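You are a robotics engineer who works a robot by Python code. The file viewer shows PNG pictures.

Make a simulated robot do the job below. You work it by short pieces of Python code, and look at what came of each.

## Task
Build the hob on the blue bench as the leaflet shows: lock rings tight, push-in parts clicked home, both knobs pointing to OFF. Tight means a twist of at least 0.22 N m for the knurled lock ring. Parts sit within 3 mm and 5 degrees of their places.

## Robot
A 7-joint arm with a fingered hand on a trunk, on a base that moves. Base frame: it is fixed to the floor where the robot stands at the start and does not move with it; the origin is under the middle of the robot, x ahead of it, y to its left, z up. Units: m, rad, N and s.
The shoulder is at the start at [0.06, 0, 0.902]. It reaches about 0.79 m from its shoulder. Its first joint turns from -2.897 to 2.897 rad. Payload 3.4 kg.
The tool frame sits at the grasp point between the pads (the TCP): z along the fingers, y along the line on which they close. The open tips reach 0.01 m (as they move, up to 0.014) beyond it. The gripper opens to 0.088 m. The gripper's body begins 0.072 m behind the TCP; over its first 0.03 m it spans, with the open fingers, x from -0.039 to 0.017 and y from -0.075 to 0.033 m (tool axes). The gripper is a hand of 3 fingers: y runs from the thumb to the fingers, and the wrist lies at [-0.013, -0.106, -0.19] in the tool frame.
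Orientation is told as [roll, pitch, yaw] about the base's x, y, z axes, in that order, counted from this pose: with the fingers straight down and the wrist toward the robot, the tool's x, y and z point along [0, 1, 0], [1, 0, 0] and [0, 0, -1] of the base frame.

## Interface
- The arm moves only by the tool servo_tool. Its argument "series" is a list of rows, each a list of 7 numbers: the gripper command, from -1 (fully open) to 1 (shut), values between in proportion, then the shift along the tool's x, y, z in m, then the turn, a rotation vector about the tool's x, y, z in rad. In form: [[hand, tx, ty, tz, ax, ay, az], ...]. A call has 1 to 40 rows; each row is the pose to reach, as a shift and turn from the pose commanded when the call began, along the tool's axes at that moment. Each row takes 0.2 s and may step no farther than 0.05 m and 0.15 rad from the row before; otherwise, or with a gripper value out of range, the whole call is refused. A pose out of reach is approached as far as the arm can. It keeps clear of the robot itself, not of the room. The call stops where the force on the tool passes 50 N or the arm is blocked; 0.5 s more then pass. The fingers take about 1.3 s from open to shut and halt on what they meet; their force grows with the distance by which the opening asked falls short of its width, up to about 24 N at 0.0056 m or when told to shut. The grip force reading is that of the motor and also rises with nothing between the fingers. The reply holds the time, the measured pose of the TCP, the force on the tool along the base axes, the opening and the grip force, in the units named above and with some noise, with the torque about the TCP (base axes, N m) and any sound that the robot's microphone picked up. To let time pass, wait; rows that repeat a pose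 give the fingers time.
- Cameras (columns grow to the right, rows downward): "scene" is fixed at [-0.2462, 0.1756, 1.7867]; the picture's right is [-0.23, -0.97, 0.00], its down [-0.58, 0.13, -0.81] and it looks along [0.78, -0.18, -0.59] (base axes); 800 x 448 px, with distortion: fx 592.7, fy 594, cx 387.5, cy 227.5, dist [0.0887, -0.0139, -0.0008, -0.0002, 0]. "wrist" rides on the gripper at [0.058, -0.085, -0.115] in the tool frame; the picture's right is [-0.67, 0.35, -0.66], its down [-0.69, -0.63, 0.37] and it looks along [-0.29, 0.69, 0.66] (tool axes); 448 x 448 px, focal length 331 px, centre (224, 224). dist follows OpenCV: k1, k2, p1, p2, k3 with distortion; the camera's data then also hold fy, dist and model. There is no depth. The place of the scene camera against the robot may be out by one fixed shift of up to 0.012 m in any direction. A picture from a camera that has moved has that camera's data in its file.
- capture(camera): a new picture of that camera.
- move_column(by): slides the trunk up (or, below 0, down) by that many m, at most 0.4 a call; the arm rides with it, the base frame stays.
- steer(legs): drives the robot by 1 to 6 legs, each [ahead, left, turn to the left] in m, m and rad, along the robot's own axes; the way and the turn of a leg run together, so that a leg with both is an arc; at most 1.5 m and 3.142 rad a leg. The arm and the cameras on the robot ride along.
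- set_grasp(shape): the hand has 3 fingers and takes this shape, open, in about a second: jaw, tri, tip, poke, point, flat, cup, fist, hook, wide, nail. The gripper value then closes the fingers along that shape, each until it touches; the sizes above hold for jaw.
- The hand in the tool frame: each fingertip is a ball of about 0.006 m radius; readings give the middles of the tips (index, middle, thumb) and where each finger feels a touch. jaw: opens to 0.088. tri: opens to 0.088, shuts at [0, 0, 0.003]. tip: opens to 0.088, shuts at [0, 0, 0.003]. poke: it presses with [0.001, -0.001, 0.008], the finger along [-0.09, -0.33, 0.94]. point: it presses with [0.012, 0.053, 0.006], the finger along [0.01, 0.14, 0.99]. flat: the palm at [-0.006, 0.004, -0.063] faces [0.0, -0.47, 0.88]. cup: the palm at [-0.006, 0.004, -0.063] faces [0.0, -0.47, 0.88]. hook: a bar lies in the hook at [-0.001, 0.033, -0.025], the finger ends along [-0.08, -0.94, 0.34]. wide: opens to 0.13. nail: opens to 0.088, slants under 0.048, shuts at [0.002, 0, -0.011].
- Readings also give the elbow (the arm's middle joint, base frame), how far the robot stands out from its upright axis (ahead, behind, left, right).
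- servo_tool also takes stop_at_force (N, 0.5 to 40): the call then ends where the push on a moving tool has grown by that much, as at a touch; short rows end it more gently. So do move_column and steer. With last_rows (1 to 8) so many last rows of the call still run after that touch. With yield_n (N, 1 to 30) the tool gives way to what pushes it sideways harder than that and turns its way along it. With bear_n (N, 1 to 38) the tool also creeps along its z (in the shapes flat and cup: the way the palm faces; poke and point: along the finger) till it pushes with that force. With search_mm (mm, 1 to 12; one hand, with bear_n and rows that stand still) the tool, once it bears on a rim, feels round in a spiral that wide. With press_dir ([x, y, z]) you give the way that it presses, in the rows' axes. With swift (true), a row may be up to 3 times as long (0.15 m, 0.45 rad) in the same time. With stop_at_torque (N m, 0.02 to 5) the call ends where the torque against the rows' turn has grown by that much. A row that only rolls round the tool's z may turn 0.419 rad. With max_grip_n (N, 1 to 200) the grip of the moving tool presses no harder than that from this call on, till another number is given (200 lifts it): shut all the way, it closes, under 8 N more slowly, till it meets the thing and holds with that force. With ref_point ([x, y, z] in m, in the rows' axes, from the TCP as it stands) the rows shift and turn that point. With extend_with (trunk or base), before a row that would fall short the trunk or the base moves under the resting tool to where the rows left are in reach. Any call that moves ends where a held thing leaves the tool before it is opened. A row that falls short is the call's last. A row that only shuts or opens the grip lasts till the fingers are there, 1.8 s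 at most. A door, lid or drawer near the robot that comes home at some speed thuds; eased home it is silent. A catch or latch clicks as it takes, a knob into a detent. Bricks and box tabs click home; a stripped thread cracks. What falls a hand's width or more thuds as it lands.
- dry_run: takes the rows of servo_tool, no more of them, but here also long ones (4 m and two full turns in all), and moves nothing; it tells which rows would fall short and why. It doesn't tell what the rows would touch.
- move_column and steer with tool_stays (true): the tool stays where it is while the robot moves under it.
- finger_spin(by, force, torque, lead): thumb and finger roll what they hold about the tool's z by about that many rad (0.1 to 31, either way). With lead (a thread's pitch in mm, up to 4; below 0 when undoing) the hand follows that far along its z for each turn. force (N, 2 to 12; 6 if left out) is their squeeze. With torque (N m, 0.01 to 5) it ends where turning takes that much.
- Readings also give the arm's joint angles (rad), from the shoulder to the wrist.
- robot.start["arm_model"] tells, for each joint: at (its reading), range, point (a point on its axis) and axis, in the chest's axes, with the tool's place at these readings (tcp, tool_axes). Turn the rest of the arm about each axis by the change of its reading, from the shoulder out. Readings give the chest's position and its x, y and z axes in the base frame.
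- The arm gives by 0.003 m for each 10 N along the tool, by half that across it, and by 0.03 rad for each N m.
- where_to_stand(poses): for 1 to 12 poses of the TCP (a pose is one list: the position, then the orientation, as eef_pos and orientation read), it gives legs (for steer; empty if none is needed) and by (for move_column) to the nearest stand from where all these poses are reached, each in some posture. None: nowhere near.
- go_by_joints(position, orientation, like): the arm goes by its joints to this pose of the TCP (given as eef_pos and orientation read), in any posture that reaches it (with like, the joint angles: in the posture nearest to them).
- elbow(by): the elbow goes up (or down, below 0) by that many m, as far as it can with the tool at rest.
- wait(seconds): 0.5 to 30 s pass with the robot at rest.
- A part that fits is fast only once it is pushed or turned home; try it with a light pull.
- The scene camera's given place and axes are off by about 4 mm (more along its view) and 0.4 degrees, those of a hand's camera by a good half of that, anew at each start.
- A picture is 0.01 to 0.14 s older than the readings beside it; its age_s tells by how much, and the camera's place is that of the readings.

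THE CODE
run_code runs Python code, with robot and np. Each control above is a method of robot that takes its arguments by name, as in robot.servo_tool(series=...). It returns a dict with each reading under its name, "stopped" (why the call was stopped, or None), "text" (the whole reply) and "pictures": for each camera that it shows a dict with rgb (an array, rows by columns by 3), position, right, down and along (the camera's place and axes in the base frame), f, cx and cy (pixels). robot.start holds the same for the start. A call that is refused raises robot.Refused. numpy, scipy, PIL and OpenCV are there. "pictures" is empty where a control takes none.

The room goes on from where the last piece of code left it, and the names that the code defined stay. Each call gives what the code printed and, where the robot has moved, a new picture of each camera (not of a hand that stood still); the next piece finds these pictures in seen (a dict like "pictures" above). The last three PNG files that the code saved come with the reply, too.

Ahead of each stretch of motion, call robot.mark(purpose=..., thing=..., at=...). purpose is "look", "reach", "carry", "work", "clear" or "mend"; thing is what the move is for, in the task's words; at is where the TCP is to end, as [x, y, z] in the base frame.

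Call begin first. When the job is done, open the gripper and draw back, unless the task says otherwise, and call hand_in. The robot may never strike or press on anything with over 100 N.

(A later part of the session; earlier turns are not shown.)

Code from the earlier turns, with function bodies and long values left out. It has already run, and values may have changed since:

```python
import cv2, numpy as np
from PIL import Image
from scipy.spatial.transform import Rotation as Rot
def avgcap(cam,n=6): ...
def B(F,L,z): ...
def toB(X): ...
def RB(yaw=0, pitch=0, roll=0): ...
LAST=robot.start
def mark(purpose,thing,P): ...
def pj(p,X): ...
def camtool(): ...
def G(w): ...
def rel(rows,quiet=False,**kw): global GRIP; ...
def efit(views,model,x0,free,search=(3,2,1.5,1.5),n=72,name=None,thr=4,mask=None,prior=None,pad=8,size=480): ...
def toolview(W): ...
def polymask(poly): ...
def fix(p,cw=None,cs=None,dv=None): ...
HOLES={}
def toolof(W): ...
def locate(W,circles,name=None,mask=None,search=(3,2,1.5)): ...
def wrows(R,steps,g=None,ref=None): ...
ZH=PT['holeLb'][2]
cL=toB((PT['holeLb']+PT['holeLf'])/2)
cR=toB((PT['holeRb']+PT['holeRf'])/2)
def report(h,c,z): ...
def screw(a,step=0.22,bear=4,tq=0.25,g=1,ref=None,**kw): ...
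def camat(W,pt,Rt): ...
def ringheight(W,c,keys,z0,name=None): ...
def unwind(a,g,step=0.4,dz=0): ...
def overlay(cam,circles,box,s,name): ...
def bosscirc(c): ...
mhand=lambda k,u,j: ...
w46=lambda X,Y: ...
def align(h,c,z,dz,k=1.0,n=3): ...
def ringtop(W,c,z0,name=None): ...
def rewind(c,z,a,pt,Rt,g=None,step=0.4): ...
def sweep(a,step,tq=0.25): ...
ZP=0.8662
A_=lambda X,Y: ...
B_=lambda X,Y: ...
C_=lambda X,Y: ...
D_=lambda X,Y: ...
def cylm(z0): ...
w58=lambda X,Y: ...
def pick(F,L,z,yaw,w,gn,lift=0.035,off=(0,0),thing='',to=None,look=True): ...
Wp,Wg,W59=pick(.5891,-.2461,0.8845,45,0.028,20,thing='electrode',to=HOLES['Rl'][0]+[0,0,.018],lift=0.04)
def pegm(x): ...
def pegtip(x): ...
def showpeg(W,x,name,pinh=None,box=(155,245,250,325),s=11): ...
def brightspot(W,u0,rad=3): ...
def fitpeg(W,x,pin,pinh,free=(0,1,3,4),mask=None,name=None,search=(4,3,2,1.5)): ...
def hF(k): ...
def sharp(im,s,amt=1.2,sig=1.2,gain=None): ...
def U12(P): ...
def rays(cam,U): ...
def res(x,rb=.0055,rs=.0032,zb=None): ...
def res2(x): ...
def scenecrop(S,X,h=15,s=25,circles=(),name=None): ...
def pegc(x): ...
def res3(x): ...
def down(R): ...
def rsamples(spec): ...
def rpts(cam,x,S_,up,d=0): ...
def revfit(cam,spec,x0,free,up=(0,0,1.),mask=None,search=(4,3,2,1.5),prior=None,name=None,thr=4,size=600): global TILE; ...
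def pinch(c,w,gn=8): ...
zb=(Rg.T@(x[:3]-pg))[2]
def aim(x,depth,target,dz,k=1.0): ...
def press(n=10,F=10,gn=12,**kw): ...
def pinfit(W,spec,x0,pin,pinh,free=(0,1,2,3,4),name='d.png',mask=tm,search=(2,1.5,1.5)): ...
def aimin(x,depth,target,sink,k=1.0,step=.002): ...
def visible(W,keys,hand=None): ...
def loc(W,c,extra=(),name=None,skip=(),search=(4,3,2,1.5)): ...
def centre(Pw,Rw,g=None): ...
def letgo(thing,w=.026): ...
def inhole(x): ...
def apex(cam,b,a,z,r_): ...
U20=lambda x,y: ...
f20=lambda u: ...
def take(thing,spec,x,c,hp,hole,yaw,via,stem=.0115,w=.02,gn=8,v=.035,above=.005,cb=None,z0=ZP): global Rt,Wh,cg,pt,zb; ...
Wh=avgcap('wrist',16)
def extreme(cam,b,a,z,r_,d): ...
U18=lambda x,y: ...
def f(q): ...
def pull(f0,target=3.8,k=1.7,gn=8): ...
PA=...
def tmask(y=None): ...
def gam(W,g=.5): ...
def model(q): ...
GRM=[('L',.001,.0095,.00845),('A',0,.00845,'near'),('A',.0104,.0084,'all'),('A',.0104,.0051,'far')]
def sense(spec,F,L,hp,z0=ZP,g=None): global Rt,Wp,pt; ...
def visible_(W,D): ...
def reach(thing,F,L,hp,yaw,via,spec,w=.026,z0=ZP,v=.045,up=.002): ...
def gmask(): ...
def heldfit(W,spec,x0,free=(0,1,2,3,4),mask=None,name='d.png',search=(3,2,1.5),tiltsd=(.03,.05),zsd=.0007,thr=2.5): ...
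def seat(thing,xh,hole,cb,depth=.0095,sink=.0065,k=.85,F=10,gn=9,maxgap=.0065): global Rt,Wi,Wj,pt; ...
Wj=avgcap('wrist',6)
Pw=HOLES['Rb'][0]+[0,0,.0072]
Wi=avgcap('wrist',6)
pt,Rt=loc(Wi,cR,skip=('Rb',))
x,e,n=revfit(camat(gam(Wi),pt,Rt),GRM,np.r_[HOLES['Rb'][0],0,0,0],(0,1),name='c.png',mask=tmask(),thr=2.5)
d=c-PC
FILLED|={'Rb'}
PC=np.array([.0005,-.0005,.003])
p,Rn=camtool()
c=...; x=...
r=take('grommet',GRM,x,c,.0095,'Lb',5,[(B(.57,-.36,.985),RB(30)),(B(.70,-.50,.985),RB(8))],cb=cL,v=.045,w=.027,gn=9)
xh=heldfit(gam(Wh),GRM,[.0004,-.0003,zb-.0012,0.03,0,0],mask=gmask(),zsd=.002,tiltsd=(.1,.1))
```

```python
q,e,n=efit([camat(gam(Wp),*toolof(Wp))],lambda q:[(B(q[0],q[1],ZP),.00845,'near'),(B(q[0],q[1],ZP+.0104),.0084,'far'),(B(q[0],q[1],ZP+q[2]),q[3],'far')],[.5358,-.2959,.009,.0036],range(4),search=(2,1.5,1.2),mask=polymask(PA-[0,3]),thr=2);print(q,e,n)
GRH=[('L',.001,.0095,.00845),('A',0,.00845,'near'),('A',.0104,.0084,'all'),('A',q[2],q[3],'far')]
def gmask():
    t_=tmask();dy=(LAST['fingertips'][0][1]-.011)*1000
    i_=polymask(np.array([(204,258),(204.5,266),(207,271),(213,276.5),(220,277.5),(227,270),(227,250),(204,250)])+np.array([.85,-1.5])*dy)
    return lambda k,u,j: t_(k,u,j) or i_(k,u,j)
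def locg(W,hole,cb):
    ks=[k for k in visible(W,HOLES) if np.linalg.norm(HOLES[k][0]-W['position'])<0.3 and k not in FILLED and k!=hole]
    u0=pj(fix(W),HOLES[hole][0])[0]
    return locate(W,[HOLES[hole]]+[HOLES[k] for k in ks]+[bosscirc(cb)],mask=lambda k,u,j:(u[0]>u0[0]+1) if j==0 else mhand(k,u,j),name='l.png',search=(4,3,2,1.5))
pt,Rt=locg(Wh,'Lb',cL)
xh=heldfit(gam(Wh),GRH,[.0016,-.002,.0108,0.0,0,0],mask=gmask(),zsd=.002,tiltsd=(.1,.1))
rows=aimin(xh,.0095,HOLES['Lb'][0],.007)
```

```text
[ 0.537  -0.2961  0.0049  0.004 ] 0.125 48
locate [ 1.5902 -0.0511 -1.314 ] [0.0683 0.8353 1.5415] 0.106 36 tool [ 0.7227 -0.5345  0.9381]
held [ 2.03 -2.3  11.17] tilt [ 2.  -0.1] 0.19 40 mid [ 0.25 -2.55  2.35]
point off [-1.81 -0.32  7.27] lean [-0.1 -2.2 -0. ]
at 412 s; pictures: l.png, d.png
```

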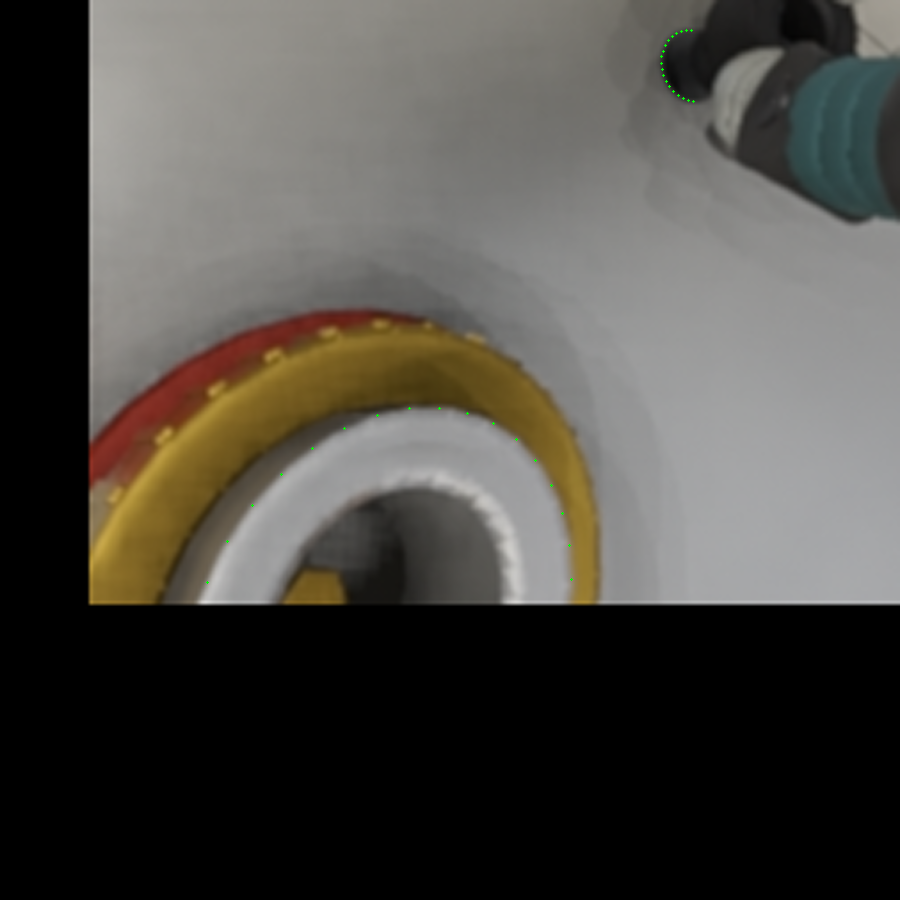

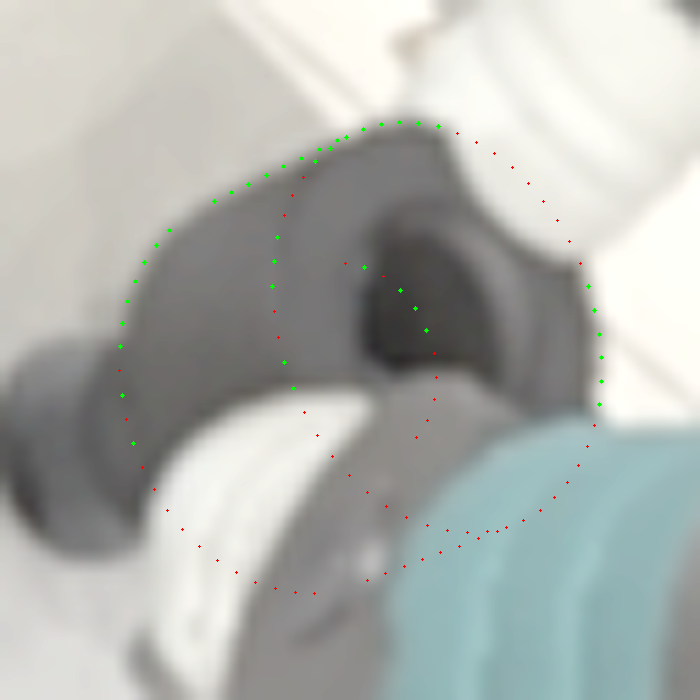

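```python
GRH=GRH[:3]
xh=heldfit(gam(Wh),GRH,[.0018,-.002,.0118,0.03,0,0],mask=gmask(),zsd=.001,tiltsd=(.1,.1),search=(2,1.5,1.5))
def pull(f0,target=3.8,k=1.7,gn=8,again=True):
    d=(f0+target)/k/1000;R_=camtool()[1]
    r=rel(wrows(R_,[(0,0,d*t) for t in (.45,.8,1,1,1)]),max_grip_n=gn)
    f=r['mean force'][2]
    if again and f>-2.8 and 'heard' not in r and r['stopped'] is None:
        d=(f+target)/1.3/1000;r=rel(wrows(R_,[(0,0,d*t) for t in (.6,1,1,1)]))
    return r
def seat(thing,xh,hole,cb,depth=.0095,sink=.0065,k=.85,F=10,gn=12,maxgap=.0065):
    global pt,Rt,Wi,Wj
    mark('work',thing,HOLES[hole][0]+[0,0,xh[2]])
    r=rel(aimin(xh,depth,HOLES[hole][0],sink,k=k,step=.0025),stop_at_force=3)
    Wi=avgcap('wrist',6);pt,Rt=loc(Wi,cb,skip=(hole,));gap=(pt+Rt@xh[:3])[2]-ZH;print('gap',gap)
    if gap<maxgap or r['stopped'] is None:
        r=press(7,F=F,gn=gn)
    Wj=avgcap('wrist',6);pt,Rt=loc(Wj,cb,skip=(hole,))
    Image.fromarray(np.hstack([sharp(gam(W)['rgb'][245:325,160:255],8,amt=.5) for W in(Wi,Wj)])).save('c.png')
    if 'snap' in str(r.get('heard')) and np.hypot(*r['force'][:2])<3.5: r=pull(r['force'][2],gn=gn,k=1.8,again=False)
    return r
r=seat('grommet',xh,'Lb',cL)
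```

```text
held [ 1.75 -1.82 11.83] tilt [ 2.3 -0.2] 0.1 36 mid [ 0.25 -2.55  2.35]
point off [-1.35 -0.56  6.6 ] lean [-0.  -2.1 -0. ]
t 414.0 stop None | FLz [ 0.723  -0.534   0.9253] rpy [-0.2 -1.8  4.9] | f [-0.3 -0.5 -0.2] tq [-0.01, 0.01, 0.01] | open 0.0112 gf 9.1 | q [ 0.39  0.13  0.54  1.98 -0.23  0.38  0.21]
   > touch: [[0.0003, 0.0061, 0.0032], -, [0.0003, -0.0103, 0.002]]
   > joints allow a turn about the tool's z of: [0.0, 0.0]
[] locate [ 1.1023 -0.6689  0.1088] [-0.0159 -0.1647  0.0358] 0.072 15 tool [ 0.7236 -0.5343  0.9243]
gap 0.0021837845996596217
t 415.6 stop None | FLz [ 0.723  -0.5342  0.9203] rpy [-0.1 -1.9  5.1] | f [-0.6 -2.2  8.9] tq [-0.02, 0.04, -0.01] | open 0.0111 gf 12.2 | q [ 0.38  0.14  0.53  1.99 -0.26  0.36  0.23]
   > mean force: [-0.16, -1.47, 7.09]
   > touch: [[0.0023, 0.0059, 0.0025], -, [0.0012, -0.0095, 0.004]]
   > joints allow a turn about the tool's z of: [0.0, 0.0]
   > heard: snap
[] locate [-0.0246 -0.0696 -0.2881] [ 0.0906  0.0921 -0.0108] 0.099 15 tool [ 0.7234 -0.5346  0.92  ]
t 416.7 stop None | FLz [ 0.7239 -0.5333  0.9215] rpy [-0.2 -1.5  5.1] | f [-0.8 -2.  -2.2] tq [0.01, 0.0, 0.06] | open 0.0118 gf 11.4 | q [ 0.39  0.13  0.54  1.99 -0.24  0.37  0.22]
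   > mean force: [0.39, -0.78, -2.16]
   > touch: [[0.0007, 0.0068, 0.0029], -, [0.0012, -0.0097, 0.0016]]
   > joints allow a turn about the tool's z of: [0.0, 0.0]
at 417 s; pictures: scene, wrist, d.png, c.png
```

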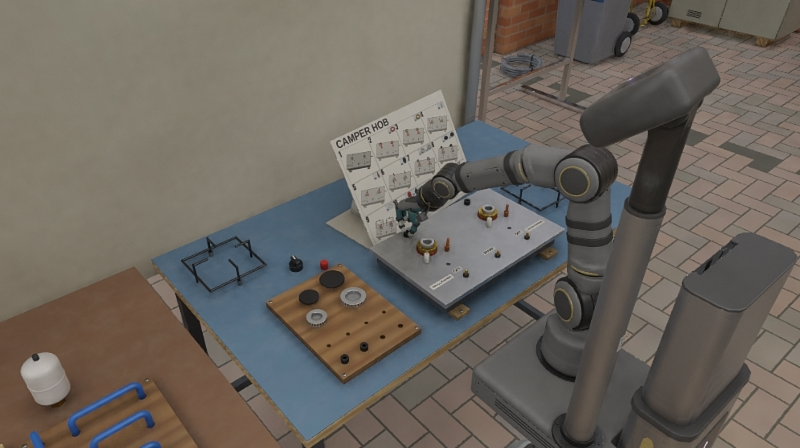

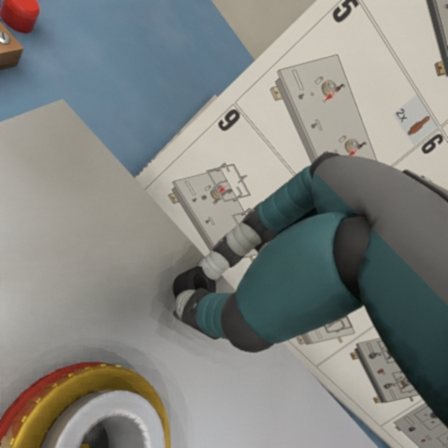

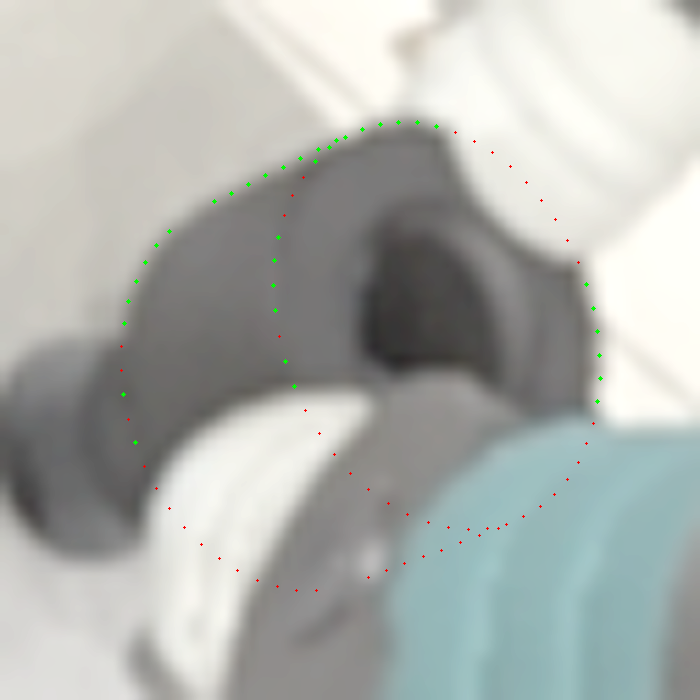

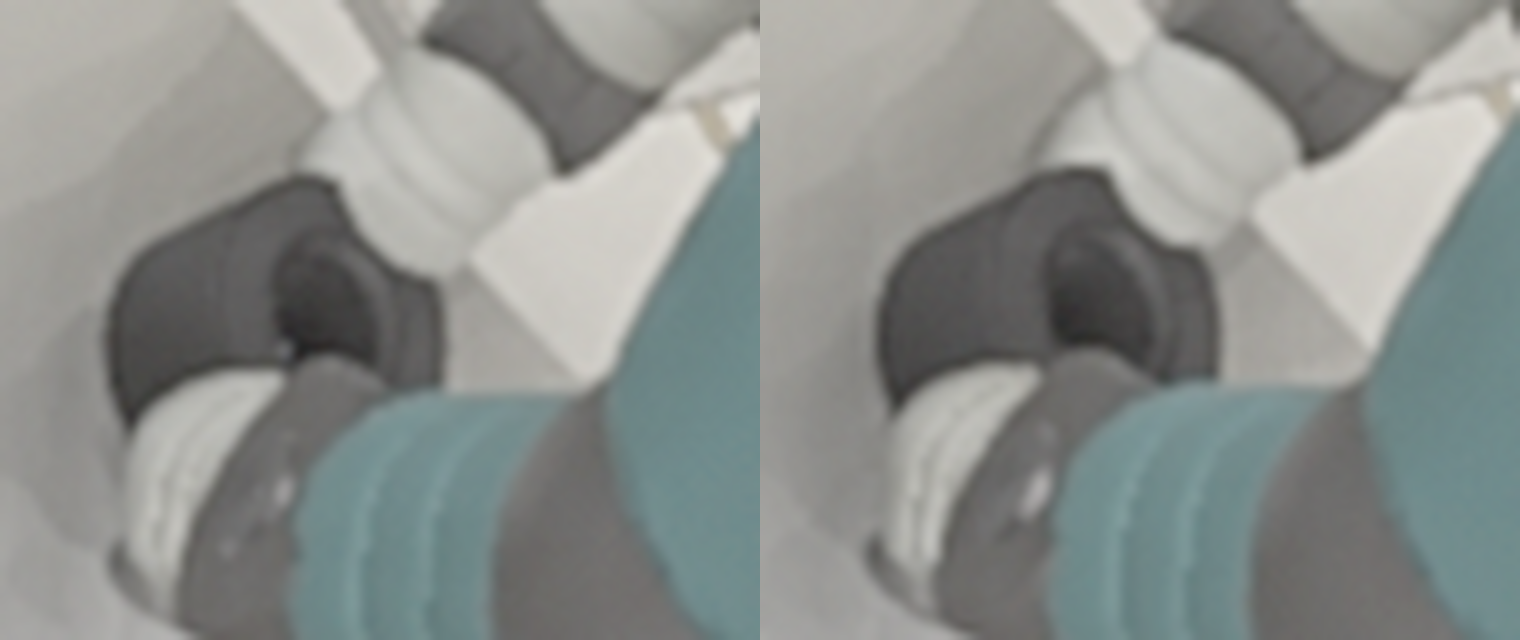

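```python
r=rel([[1,0,0,-.0012*t,0,0,0] for t in (.7,1,1,1)])
```

```text
t 417.6 stop None | FLz [ 0.7242 -0.5336  0.9219] rpy [-0.1 -1.8  5.2] | f [-1.5  0.2 -3.6] tq [0.02, 0.03, 0.05] | open 0.0118 gf 12.2 | q [ 0.39  0.13  0.54  1.98 -0.23  0.37  0.21]
   > mean force: [-1.11, -0.9, -4.35]
   > touch: [[0.0008, 0.0052, 0.0028], -, [0.0003, -0.0091, 0.002]]
   > joints allow a turn about the tool's z of: [0.0, 0.0]
at 418 s; pictures: scene, wrist
```

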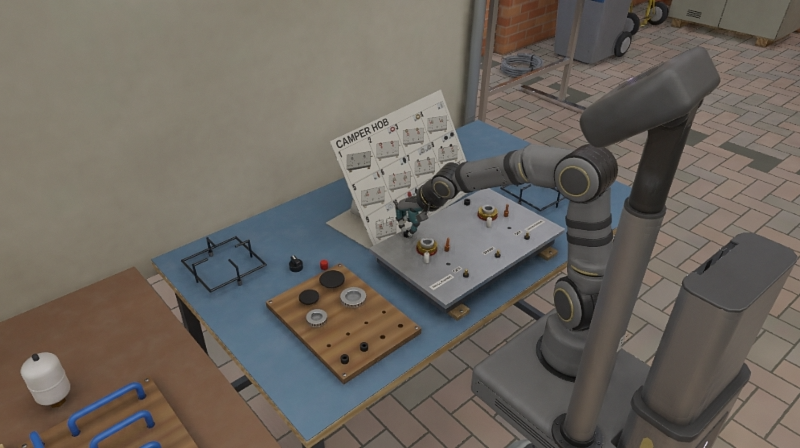

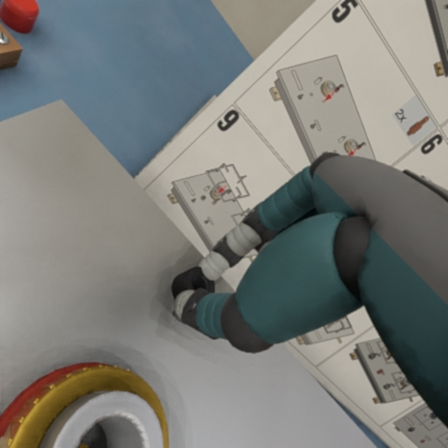

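```python
FILLED|={'Lb'}
letgo('grommet',.028);p,Rn=camtool()
x,c=reach('grommet',.5356,-.2459,.0095,40,[(p+[0,0,.055],RB(5)),(B(.68,-.47,.982),RB(12)),(B(.57,-.31,.97),RB(34))],GRM,w=.031,up=0.0005)
r=take('grommet',GRM,x,c,.0095,'Rf',0,[(B(.555,-.36,.985),RB(32)),(B(.572,-.70,.985),RB(3))],cb=cR,v=.045,w=.027,gn=9)
pt,Rt=locg(Wh,'Rf',cR)
xh=heldfit(gam(Wh),GRH,[.0008,-.0008,zb-.001,0.03,0,0],mask=gmask(),zsd=.0012,tiltsd=(.1,.1))
rows=aimin(xh,.0095,HOLES['Rf'][0],.007)
```

```text
t 422.9 stop None | FLz [ 0.5364 -0.2428  0.8781] rpy [ 0.1  0.  40.2] | f [-1.   0.6  0.5] tq [-0.01, 0.02, 0.01] | open 0.0297 gf 0.1 | q [-0.14  0.23  0.87  2.09 -0.92  0.4   1.  ]
   > joints allow a turn about the tool's z of: [2.618, -2.793]
['e1', 't1'] locate [-0.7691 -0.8789  0.4153] [-3.7712  9.9978  0.1152] 0.194 72 tool [ 0.5376 -0.243   0.8781]
part [ 0.536  -0.2456  0.8662] 0.21 71 pinch point in tool [-1.02 -2.89  2.44]
part [ 0.5344 -0.2461  0.8662] 0.2 89 pinch point in tool [ 2.98 -1.    3.88]
t 425.6 stop None | FLz [ 0.534  -0.2451  0.8787] rpy [-0.1 -0.1 40.1] | f [ 0.2 -0.  -0.6] tq [-0.01, 0.01, 0.02] | open 0.0134 gf 9.0 | q [-0.12  0.21  0.88  2.1  -0.9   0.39  0.99]
   > mean force: [0.09, 0.12, -0.02]
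   > touch: [[0.0002, 0.007, 0.0031], -, [0.0, -0.0096, 0.0016]]
   > joints allow a turn about the tool's z of: [2.618, -2.967]
[[0.0002, 0.0105, 0.0031], [-0.0075, -0.0034, -0.045], [0.0001, -0.0126, 0.0025]]
lift [0.0, -0.1, 0.1] 0.0133 None
t 430.7 stop None | FLz [ 0.5788 -0.7502  0.9388] rpy [ 0.2 -0.1 -0.3] | f [-0.9 -1.  -0.3] tq [0.03, -0.03, 0.0] | open 0.0133 gf 9.0 | q [ 0.13 -0.26 -0.49  2.29  0.44  0.6  -0.94]
   > touch: [[0.0009, 0.0073, 0.0027], -, [0.0, -0.0088, 0.0018]]
   > joints allow a turn about the tool's z of: [3.142, -2.443]
[[0.0002, 0.0105, 0.0031], [-0.0067, -0.0027, -0.0491], [0.0001, -0.0126, 0.0025]] [0.4826, -0.4353, 1.2402]
['Rf'] locate [ 0.869  -0.2653 -0.7697] [-0.2787 -0.2667  0.7144] 0.205 51 tool [ 0.5768 -0.7498  0.9396]
locate [ 0.9147 -0.2801 -0.844 ] [-0.1973 -0.3694  0.6963] 0.204 43 tool [ 0.5767 -0.7498  0.9397]
held [ 0.17 -0.87 12.57] tilt [0.9 0.3] 0.1 33 mid [ 0.15 -0.65  2.8 ]
point off [-1.97 -1.02  7.39] lean [-0.4 -0.9 -0. ]
at 431 s; pictures: scene, wrist, c.png, l.png, d.png
```

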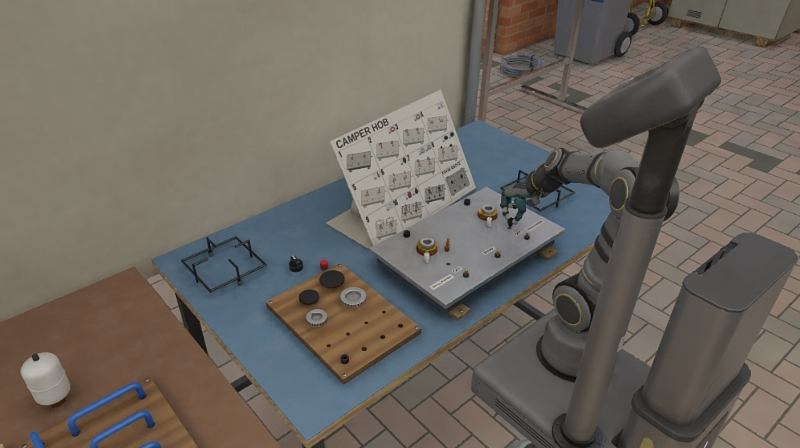

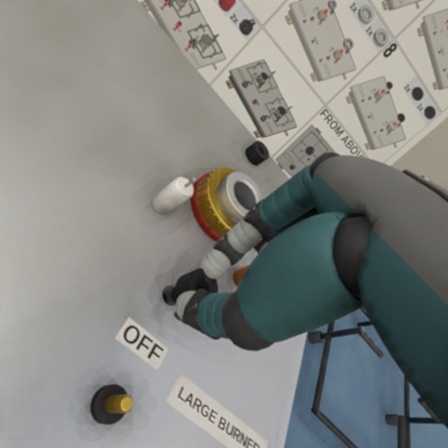

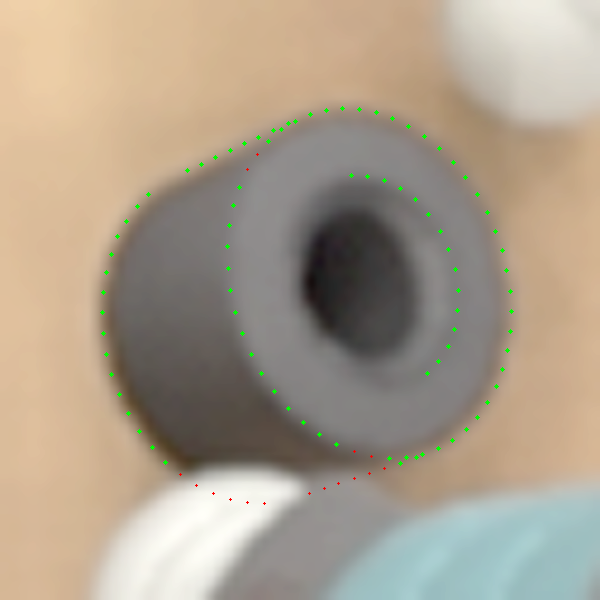

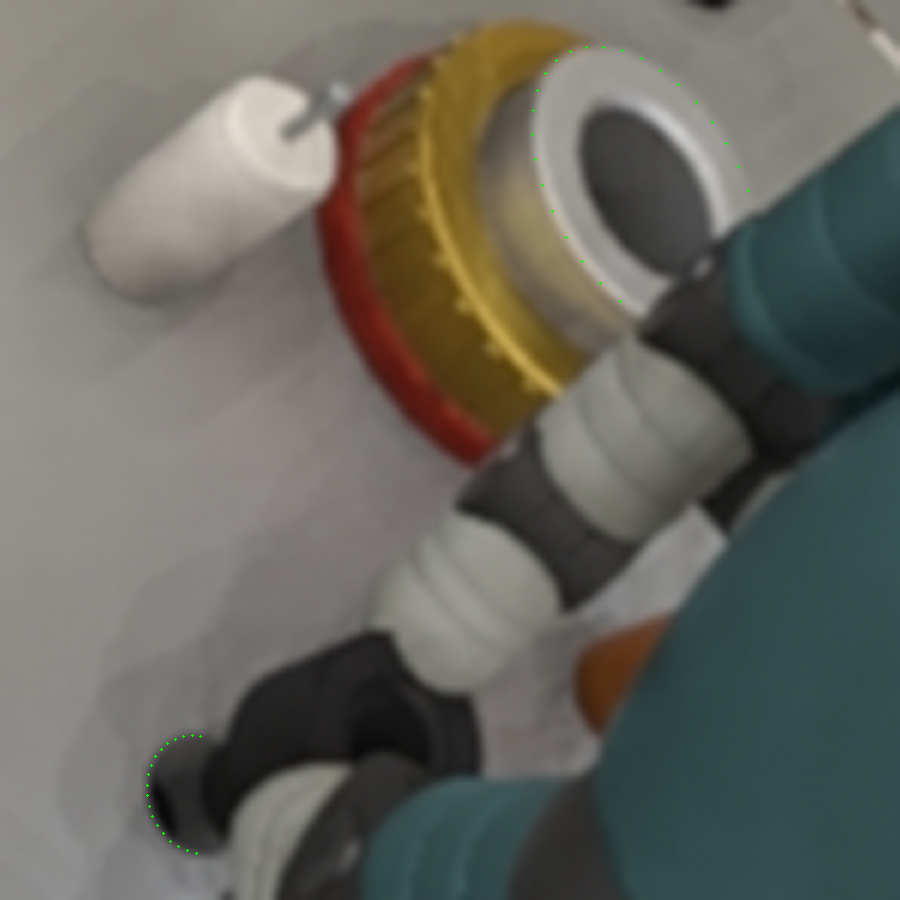

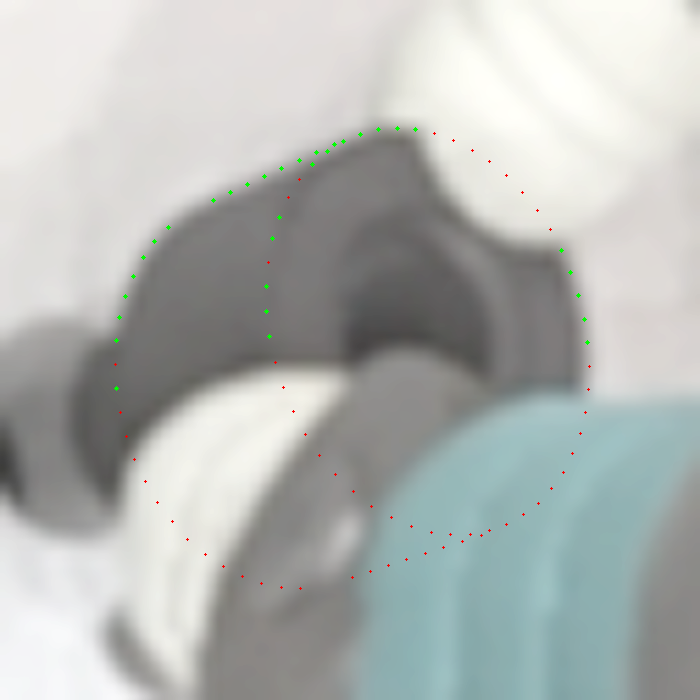

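```python
def seat(thing,xh,hole,cb,depth=.0095,sink=.0065,k=.85,F=10,gn=12,maxgap=.0065):
    global pt,Rt,Wi,Wj
    mark('work',thing,HOLES[hole][0]+[0,0,xh[2]])
    r=rel(aimin(xh,depth,HOLES[hole][0],sink,k=k,step=.0025),stop_at_force=3)
    Wi=avgcap('wrist',6);pt,Rt=loc(Wi,cb,skip=(hole,));gap=(pt+Rt@xh[:3])[2]-ZH;print('gap',gap)
    if gap<maxgap or r['stopped'] is None:
        r=press(7,F=F,gn=gn)
    Wj=avgcap('wrist',6);pt,Rt=loc(Wj,cb,skip=(hole,))
    Image.fromarray(np.hstack([sharp(gam(W)['rgb'][245:325,160:255],8,amt=.5) for W in(Wi,Wj)])).save('c.png')
    if 'snap' in str(r.get('heard')) and np.hypot(*r['force'][:2])<3.5: r=pull(r['force'][2],gn=gn,k=1.65,again=False)
    return r
r=seat('grommet',xh,'Rf',cR,F=11)
```

```text
point off [-1.97 -1.02  7.39] lean [-0.4 -0.8 -0. ]
t 432.4 stop None | FLz [ 0.5789 -0.7479  0.9267] rpy [ 0.1 -0.6 -0.2] | f [ 0.3 -0.6  0.8] tq [-0.01, -0.01, 0.03] | open 0.0133 gf 9.2 | q [ 0.1  -0.25 -0.52  2.32  0.5   0.55 -1.01]
   > touch: [[0.0015, 0.0069, 0.0032], -, [-0.0005, -0.0092, 0.0013]]
   > joints allow a turn about the tool's z of: [3.142, -2.443]
[] locate [-2.0297  1.0235  1.4078] [ 0.0935 -0.7951  0.0014] 0.123 22 tool [ 0.5803 -0.7489  0.9254]
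gap 0.0025862535001524023
t 434.0 stop None | FLz [ 0.578  -0.7505  0.9202] rpy [-0.1 -1.  -0.3] | f [-2.3 -1.8  8.9] tq [-0.01, 0.01, -0.06] | open 0.0111 gf 12.1 | q [ 0.09 -0.24 -0.54  2.33  0.53  0.53 -1.05]
   > mean force: [-0.23, -1.8, 7.44]
   > touch: [[0.0024, 0.0068, 0.0032], -, [0.0003, -0.009, 0.0015]]
   > joints allow a turn about the tool's z of: [0.349, -2.443]
   > heard: snap
[] locate [-3.5904  2.4678  1.7636] [ 0.1992 -0.5446  0.2657] 0.098 22 tool [ 0.5824 -0.7504  0.9186]
t 435.1 stop None | FLz [ 0.5801 -0.7483  0.923 ] rpy [ 0.1 -0.7 -0.3] | f [-0.1 -0.4 -2.5] tq [-0.02, 0.0, 0.03] | open 0.0102 gf 12.0 | q [ 0.09 -0.24 -0.53  2.33  0.52  0.54 -1.03]
   > mean force: [0.29, -0.88, -1.75]
   > touch: [[0.0006, 0.0068, 0.0034], -, [0.0016, -0.0079, 0.0021]]
   > joints allow a turn about the tool's z of: [3.142, -2.443]
at 435 s; pictures: scene, wrist, c.png
```

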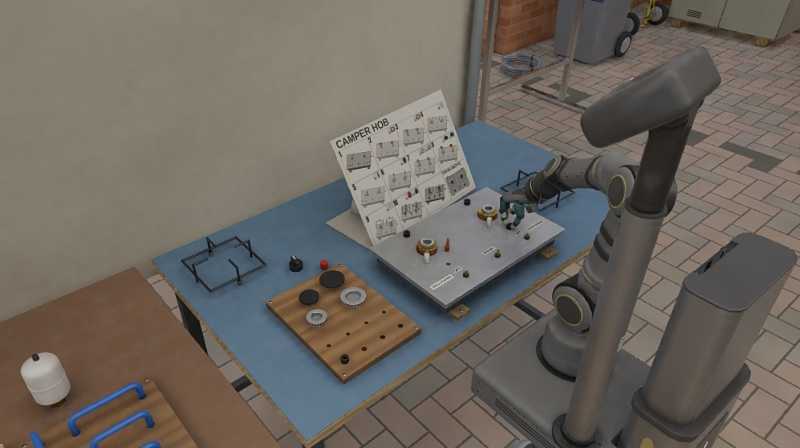

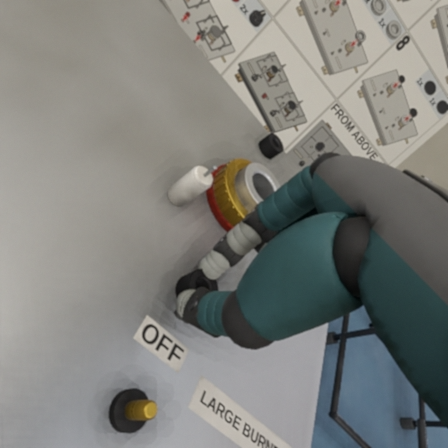

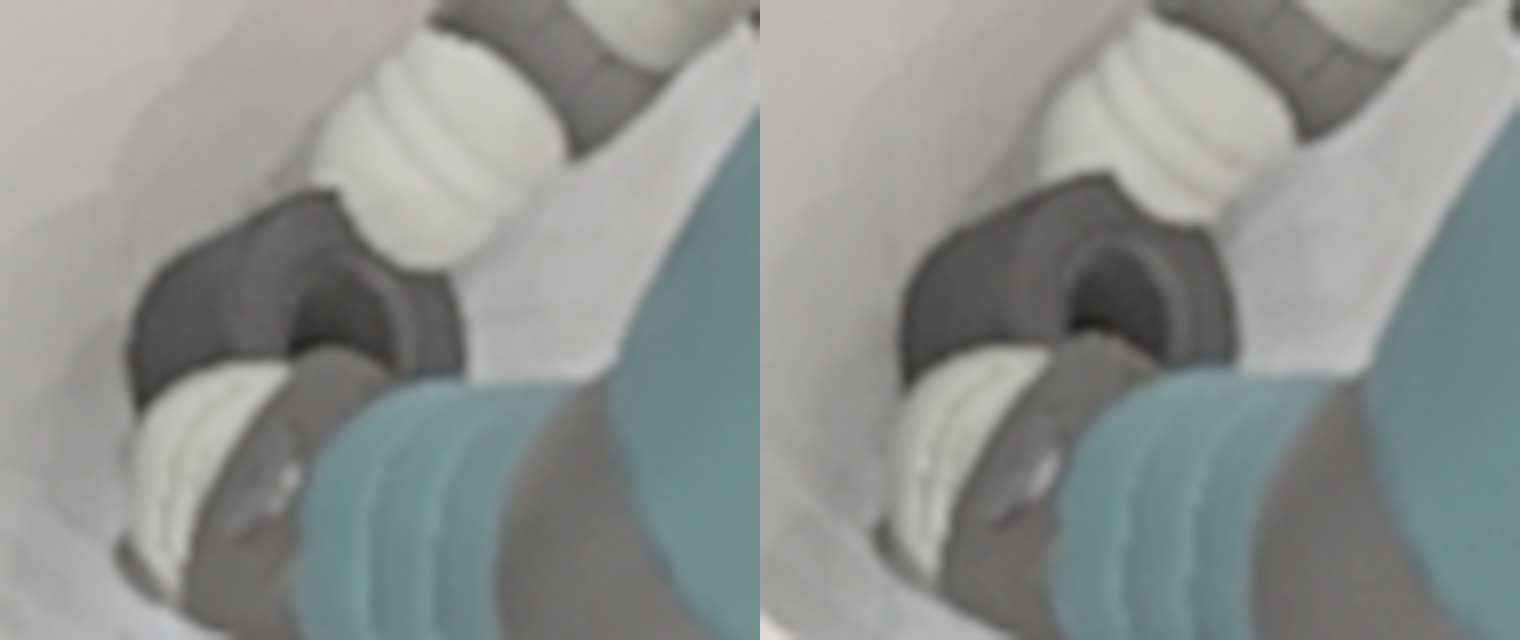

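```python
W80=avgcap('wrist',8)
r=rel([[1,0,0,-.0015*t,0,0,0] for t in (.7,1,1,1)])
```

```text
t 436.0 stop None | FLz [ 0.5796 -0.7482  0.9241] rpy [ 0.1 -0.7 -0.3] | f [ 1.8 -1.9 -3.7] tq [0.02, 0.01, 0.0] | open 0.0101 gf 12.1 | q [ 0.1  -0.25 -0.53  2.33  0.51  0.55 -1.02]
   > mean force: [1.54, -0.49, -4.11]
   > touch: [[0.0007, 0.0067, 0.0034], -, [0.0009, -0.0076, 0.0025]]
   > joints allow a turn about the tool's z of: [3.142, -2.443]
at 436 s; pictures: scene, wrist
```

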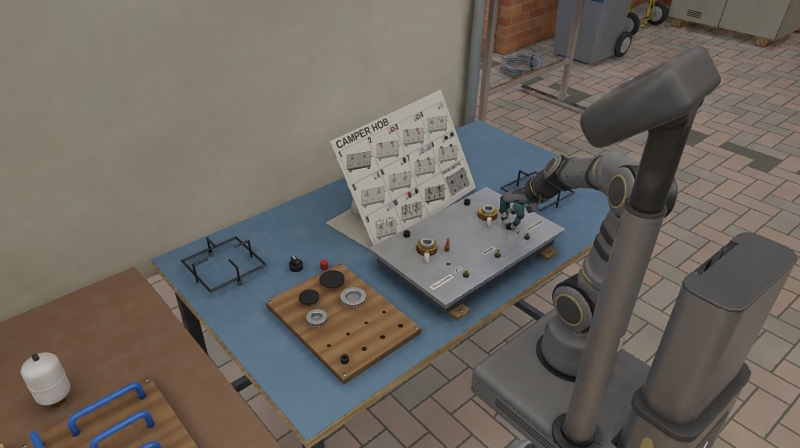

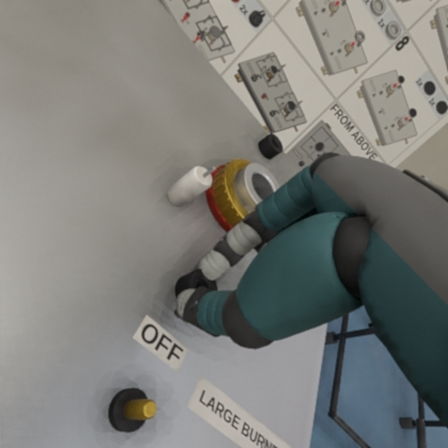

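```python
FILLED|={'Rf'};W81=Wh
letgo('grommet',.028);p,Rn=camtool()
x,c=reach('grommet',.5352,-.1959,.0093,45,[(p+[0,0,.055],RB(0)),(B(.57,-.68,.985),RB(5)),(B(.55,-.32,.975),RB(36))],GRM,w=.031,up=0.0005)
r=take('grommet',GRM,x,c,.0093,'Lf',0,[(B(.55,-.33,.978),RB(30)),(B(.572,-.49,.98),RB(4))],cb=cL,v=.045,w=.027,gn=9)
pt,Rt=locg(Wh,'Lf',cL)
xh=heldfit(gam(Wh),GRH,[.0008,-.0008,zb-.001,0.03,0,0],mask=gmask(),zsd=.0012,tiltsd=(.1,.1))
rows=aimin(xh,.0095,HOLES['Lf'][0],.007)
```

```text
t 440.8 stop None | FLz [ 0.5344 -0.1957  0.876 ] rpy [-0.1 -0.1 45. ] | f [-0.8  0.2  4.4] tq [0.03, 0.01, -0.01] | open 0.0299 gf 0.0 | q [-0.33  0.37  0.77  1.92 -0.97  0.45  0.98]
   > touch: [[0.0032, 0.0217, 0.0105], -, [0.003, -0.0251, 0.0101]]
   > joints allow a turn about the tool's z of: [2.269, -2.443]
part [ 0.5343 -0.1948  0.8662] 0.21 95 pinch point in tool [ 0.27 -0.82 -0.12]
part [ 0.536  -0.1951  0.8662] 0.2 92 pinch point in tool [0.62 0.57 2.56]
t 444.2 stop None | FLz [ 0.5363 -0.1957  0.8783] rpy [-0.1  0.1 45. ] | f [ 0.4 -0.5 -0.5] tq [-0.04, 0.02, 0.02] | open 0.0104 gf 3.8 | q [-0.32  0.37  0.78  1.92 -0.94  0.46  0.95]
   > mean force: [0.34, 0.52, -0.02]
   > touch: [[0.0019, 0.0058, 0.0043], -, [0.0018, -0.0113, 0.0034]]
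   > joints allow a turn about the tool's z of: [2.094, -2.443]
[[0.0001, 0.0096, 0.0039], [-0.007, -0.0031, -0.0457], [0.0, -0.0148, 0.004]]
lift [0.5, -0.1, 0.4] 0.0106 None
t 448.2 stop None | FLz [ 0.5778 -0.5304  0.9402] rpy [-0.3 -0.2  0.2] | f [0.  0.2 0.6] tq [0.02, -0.01, -0.01] | open 0.011 gf 4.0 | q [ 0.23 -0.49  0.4   2.46  0.16  0.5   0.06]
   > touch: [[0.0019, 0.0057, 0.004], -, [0.0028, -0.0098, 0.0028]]
   > joints allow a turn about the tool's z of: [0.175, -3.142]
[[0.0009, 0.0107, 0.0032], [-0.007, -0.0021, -0.0475], [0.0011, -0.0145, 0.0018]] [0.4164, -0.414, 1.2263]
[] locate [-0.7327  0.3216  0.8872] [ 0.1699 -0.9614 -0.0032] 0.187 22 tool [ 0.5786 -0.5301  0.9408]
locate [-0.7712  0.1918  0.9988] [-0.2725 -0.6708  0.8951] 0.191 36 tool [ 0.5786 -0.53    0.9408]
held [ 0.44 -1.37  8.98] tilt [-0.9 -4.4] 0.36 21 mid [ 1.  -1.5  2.5]
point off [-0.35  1.87 12.06] lean [4.6 1.1 0. ]
at 448 s; pictures: scene, wrist, c.png, l.png, d.png
```

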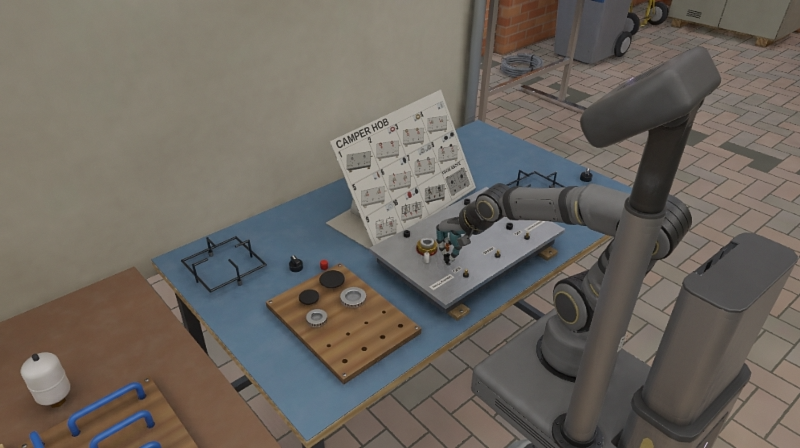

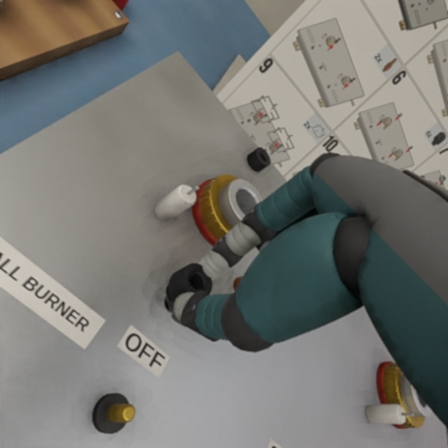

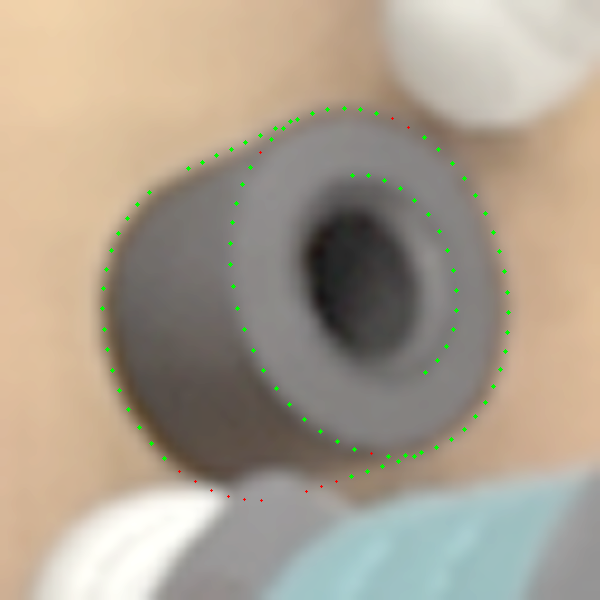

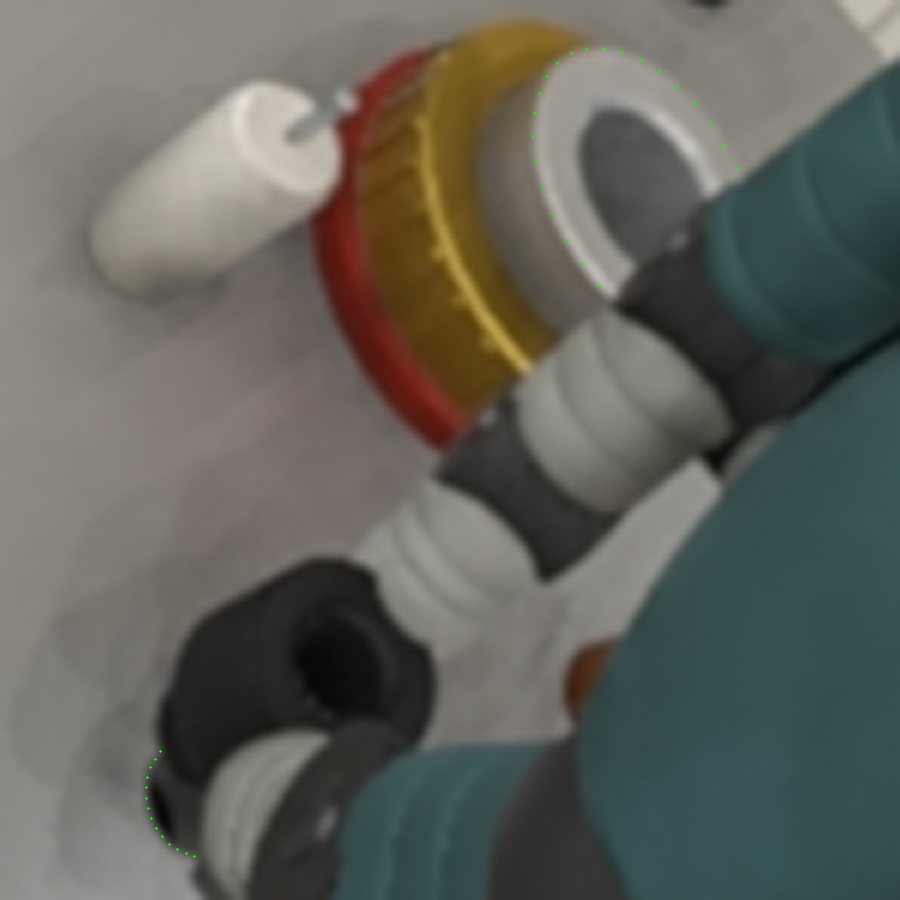

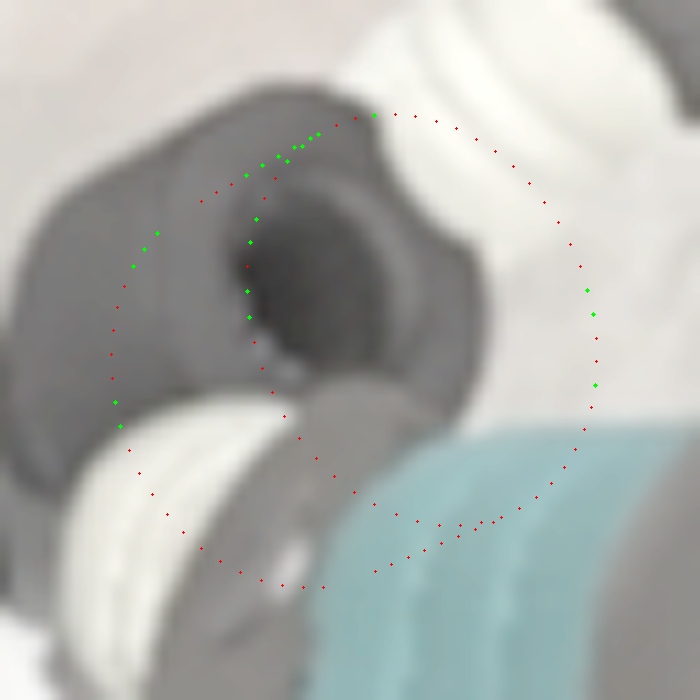

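```python
W82=Wh
def heldfit(W,spec,x0,free=(0,1,2,3,4),mask=None,name='d.png',search=(3,2,1.5),tiltsd=(.03,.05),zsd=.0007,thr=2.5,xsd=.0012):
    x0=np.array(x0,float);ft=np.array(LAST['fingertips']);m=(ft[0]+ft[2])/2+[0,.0004,0]
    def pr(x):
        a=Rot.from_rotvec([x[3],x[4],0]).apply([0,0,1.]);c=x[:3]-a*(x[2]-.003)/a[2]
        return np.r_[x[3]/tiltsd[0],x[4]/tiltsd[1],(c[0]-m[0])/xsd,(c[1]-m[1])/.0007,(x[2]-x0[2])/zsd]
    x,e,n=revfit(toolview(W),spec,x0,free,up=(0,0,-1.),mask=mask or tmask(),name=name,prior=pr,search=search,size=700,thr=thr)
    print('held',(x[:3]*1000).round(2),'tilt',np.degrees(x[3:5]).round(1),e,n,'mid',m*1000);return x
t_=tmask();i_=polymask([(200.5,258),(201,266),(204,272),(210,275.5),(220,277.5),(227,270),(227,250),(200,250)])
xh=heldfit(gam(Wh),GRH,[.0038,-.0018,.012,0.0,0,0],mask=lambda k,u,j:t_(k,u,j) or i_(k,u,j),zsd=.0015,tiltsd=(.1,.15),xsd=.01,search=(4,3,2,1.5))
rows=aimin(xh,.0095,HOLES['Lf'][0],.007)
```

```text
held [ 4.16 -2.06 11.98] tilt [ 3.4 -1.1] 0.21 45 mid [ 1.  -1.5  2.5]
point off [-1.76  6.12  9.03] lean [ 1.4 -3.1  0. ]
at 448 s; pictures: d.png
```

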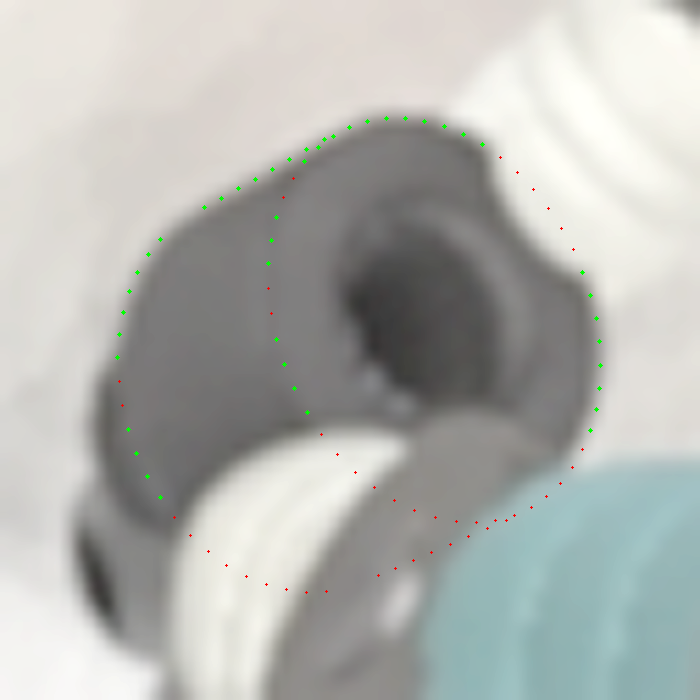

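```python
mark('work','grommet',HOLES['Lf'][0]+[0,0,.014])
r=rel(aimin(xh,.0095,HOLES['Lf'][0],.0075,k=.7,step=.0025),stop_at_force=3)
Wi=avgcap('wrist',6);print(toB(toolof(Wi)[0]))
Image.fromarray(sharp(gam(Wi)['rgb'][245:325,150:245],8,amt=.5)).save('c.png')
```

```text
point off [-1.76  6.12  9.03] lean [ 1.  -2.2  0. ]
t 449.9 stop None | FLz [ 0.5789 -0.5375  0.924 ] rpy [ 0.8 -2.2  0.2] | f [0.4 0.1 1. ] tq [-0.01, -0.01, -0.02] | open 0.011 gf 4.2 | q [ 0.2  -0.48  0.34  2.54  0.19  0.39  0.01]
   > touch: [[0.0022, 0.0061, 0.0028], -, [0.0024, -0.0094, 0.0019]]
   > joints allow a turn about the tool's z of: [0.175, -2.967]
[ 0.5792 -0.5388  0.9237]
at 450 s; pictures: scene, wrist, c.png
```

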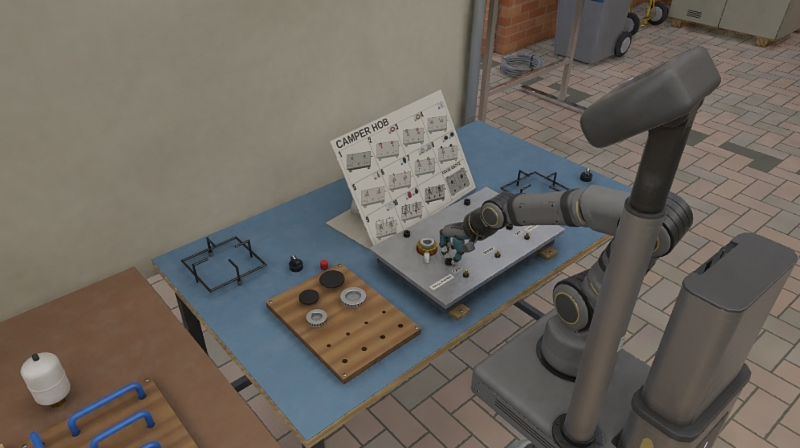

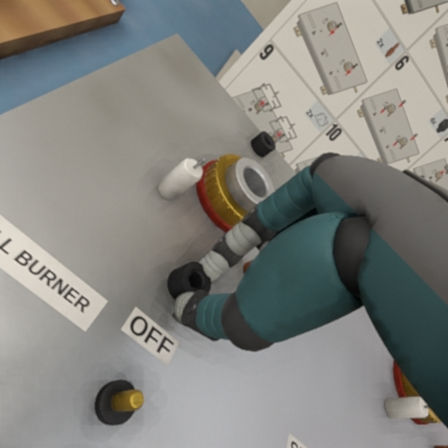

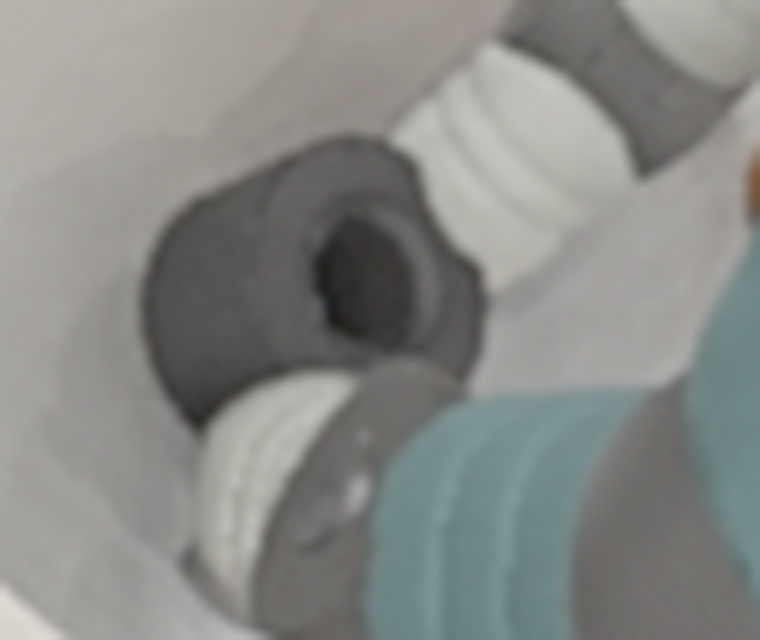

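```python
pt,Rt=toolof(Wi);rv=Rot.from_matrix(Rt.T@RB(0)).as_rotvec()
d=np.array([.0036,-.001,-.0003]);mark('mend','grommet',HOLES['Lf'][0]+[0,0,.0135])
r=rel([[G(.026),0,0,0,0,0,0],[G(.026),*(d*.7),*(rv*.7)],[G(.026),*d,*rv],[G(.026),*d,*rv]])
Wi=avgcap('wrist',6);H=HOLES['Lf'][0]
pt,Rt=locate(Wi,[(H+[0,0,.0115],.0084,'all'),bosscirc(cL),(HOLES['Ll'][0]+[0,0,.0233],.0057,'all')],mask=lambda k,u,j:tmask()(k,u,j) if j==0 else mhand(k,u,j),name='l.png',search=(4,3,2,1.5))
x,e,n=revfit(camat(gam(Wi),pt,Rt),GRM,np.r_[H+[0,0,.0011],0,0,0],(0,1),name='c.png',mask=tmask(),thr=2.5);c=Rt.T@(x[:3]+[0,0,.0088]-pt);print(toB(x[:3]-H)*1000,e,n,c*1000)
```

```text
t 451.7 stop None | FLz [ 0.5787 -0.5334  0.9238] rpy [ 0.2 -0.3 -0.3] | f [-0.2  0.7 -0.1] tq [0.01, 0.05, -0.05] | open 0.0252 gf 0.1 | q [ 0.23 -0.47  0.4   2.51  0.16  0.43  0.06]
   > joints allow a turn about the tool's z of: [0.175, -2.967]
locate [ 0.4155  0.0263 -0.3548] [-0.8295  0.6165  2.4535] 0.189 85 tool [ 0.5774 -0.534   0.9235]
[-0.0799 -0.0658  1.1   ] 0.23 89 [1.6635 0.332  3.4117]
at 452 s; pictures: scene, wrist, l.png, c.png
```

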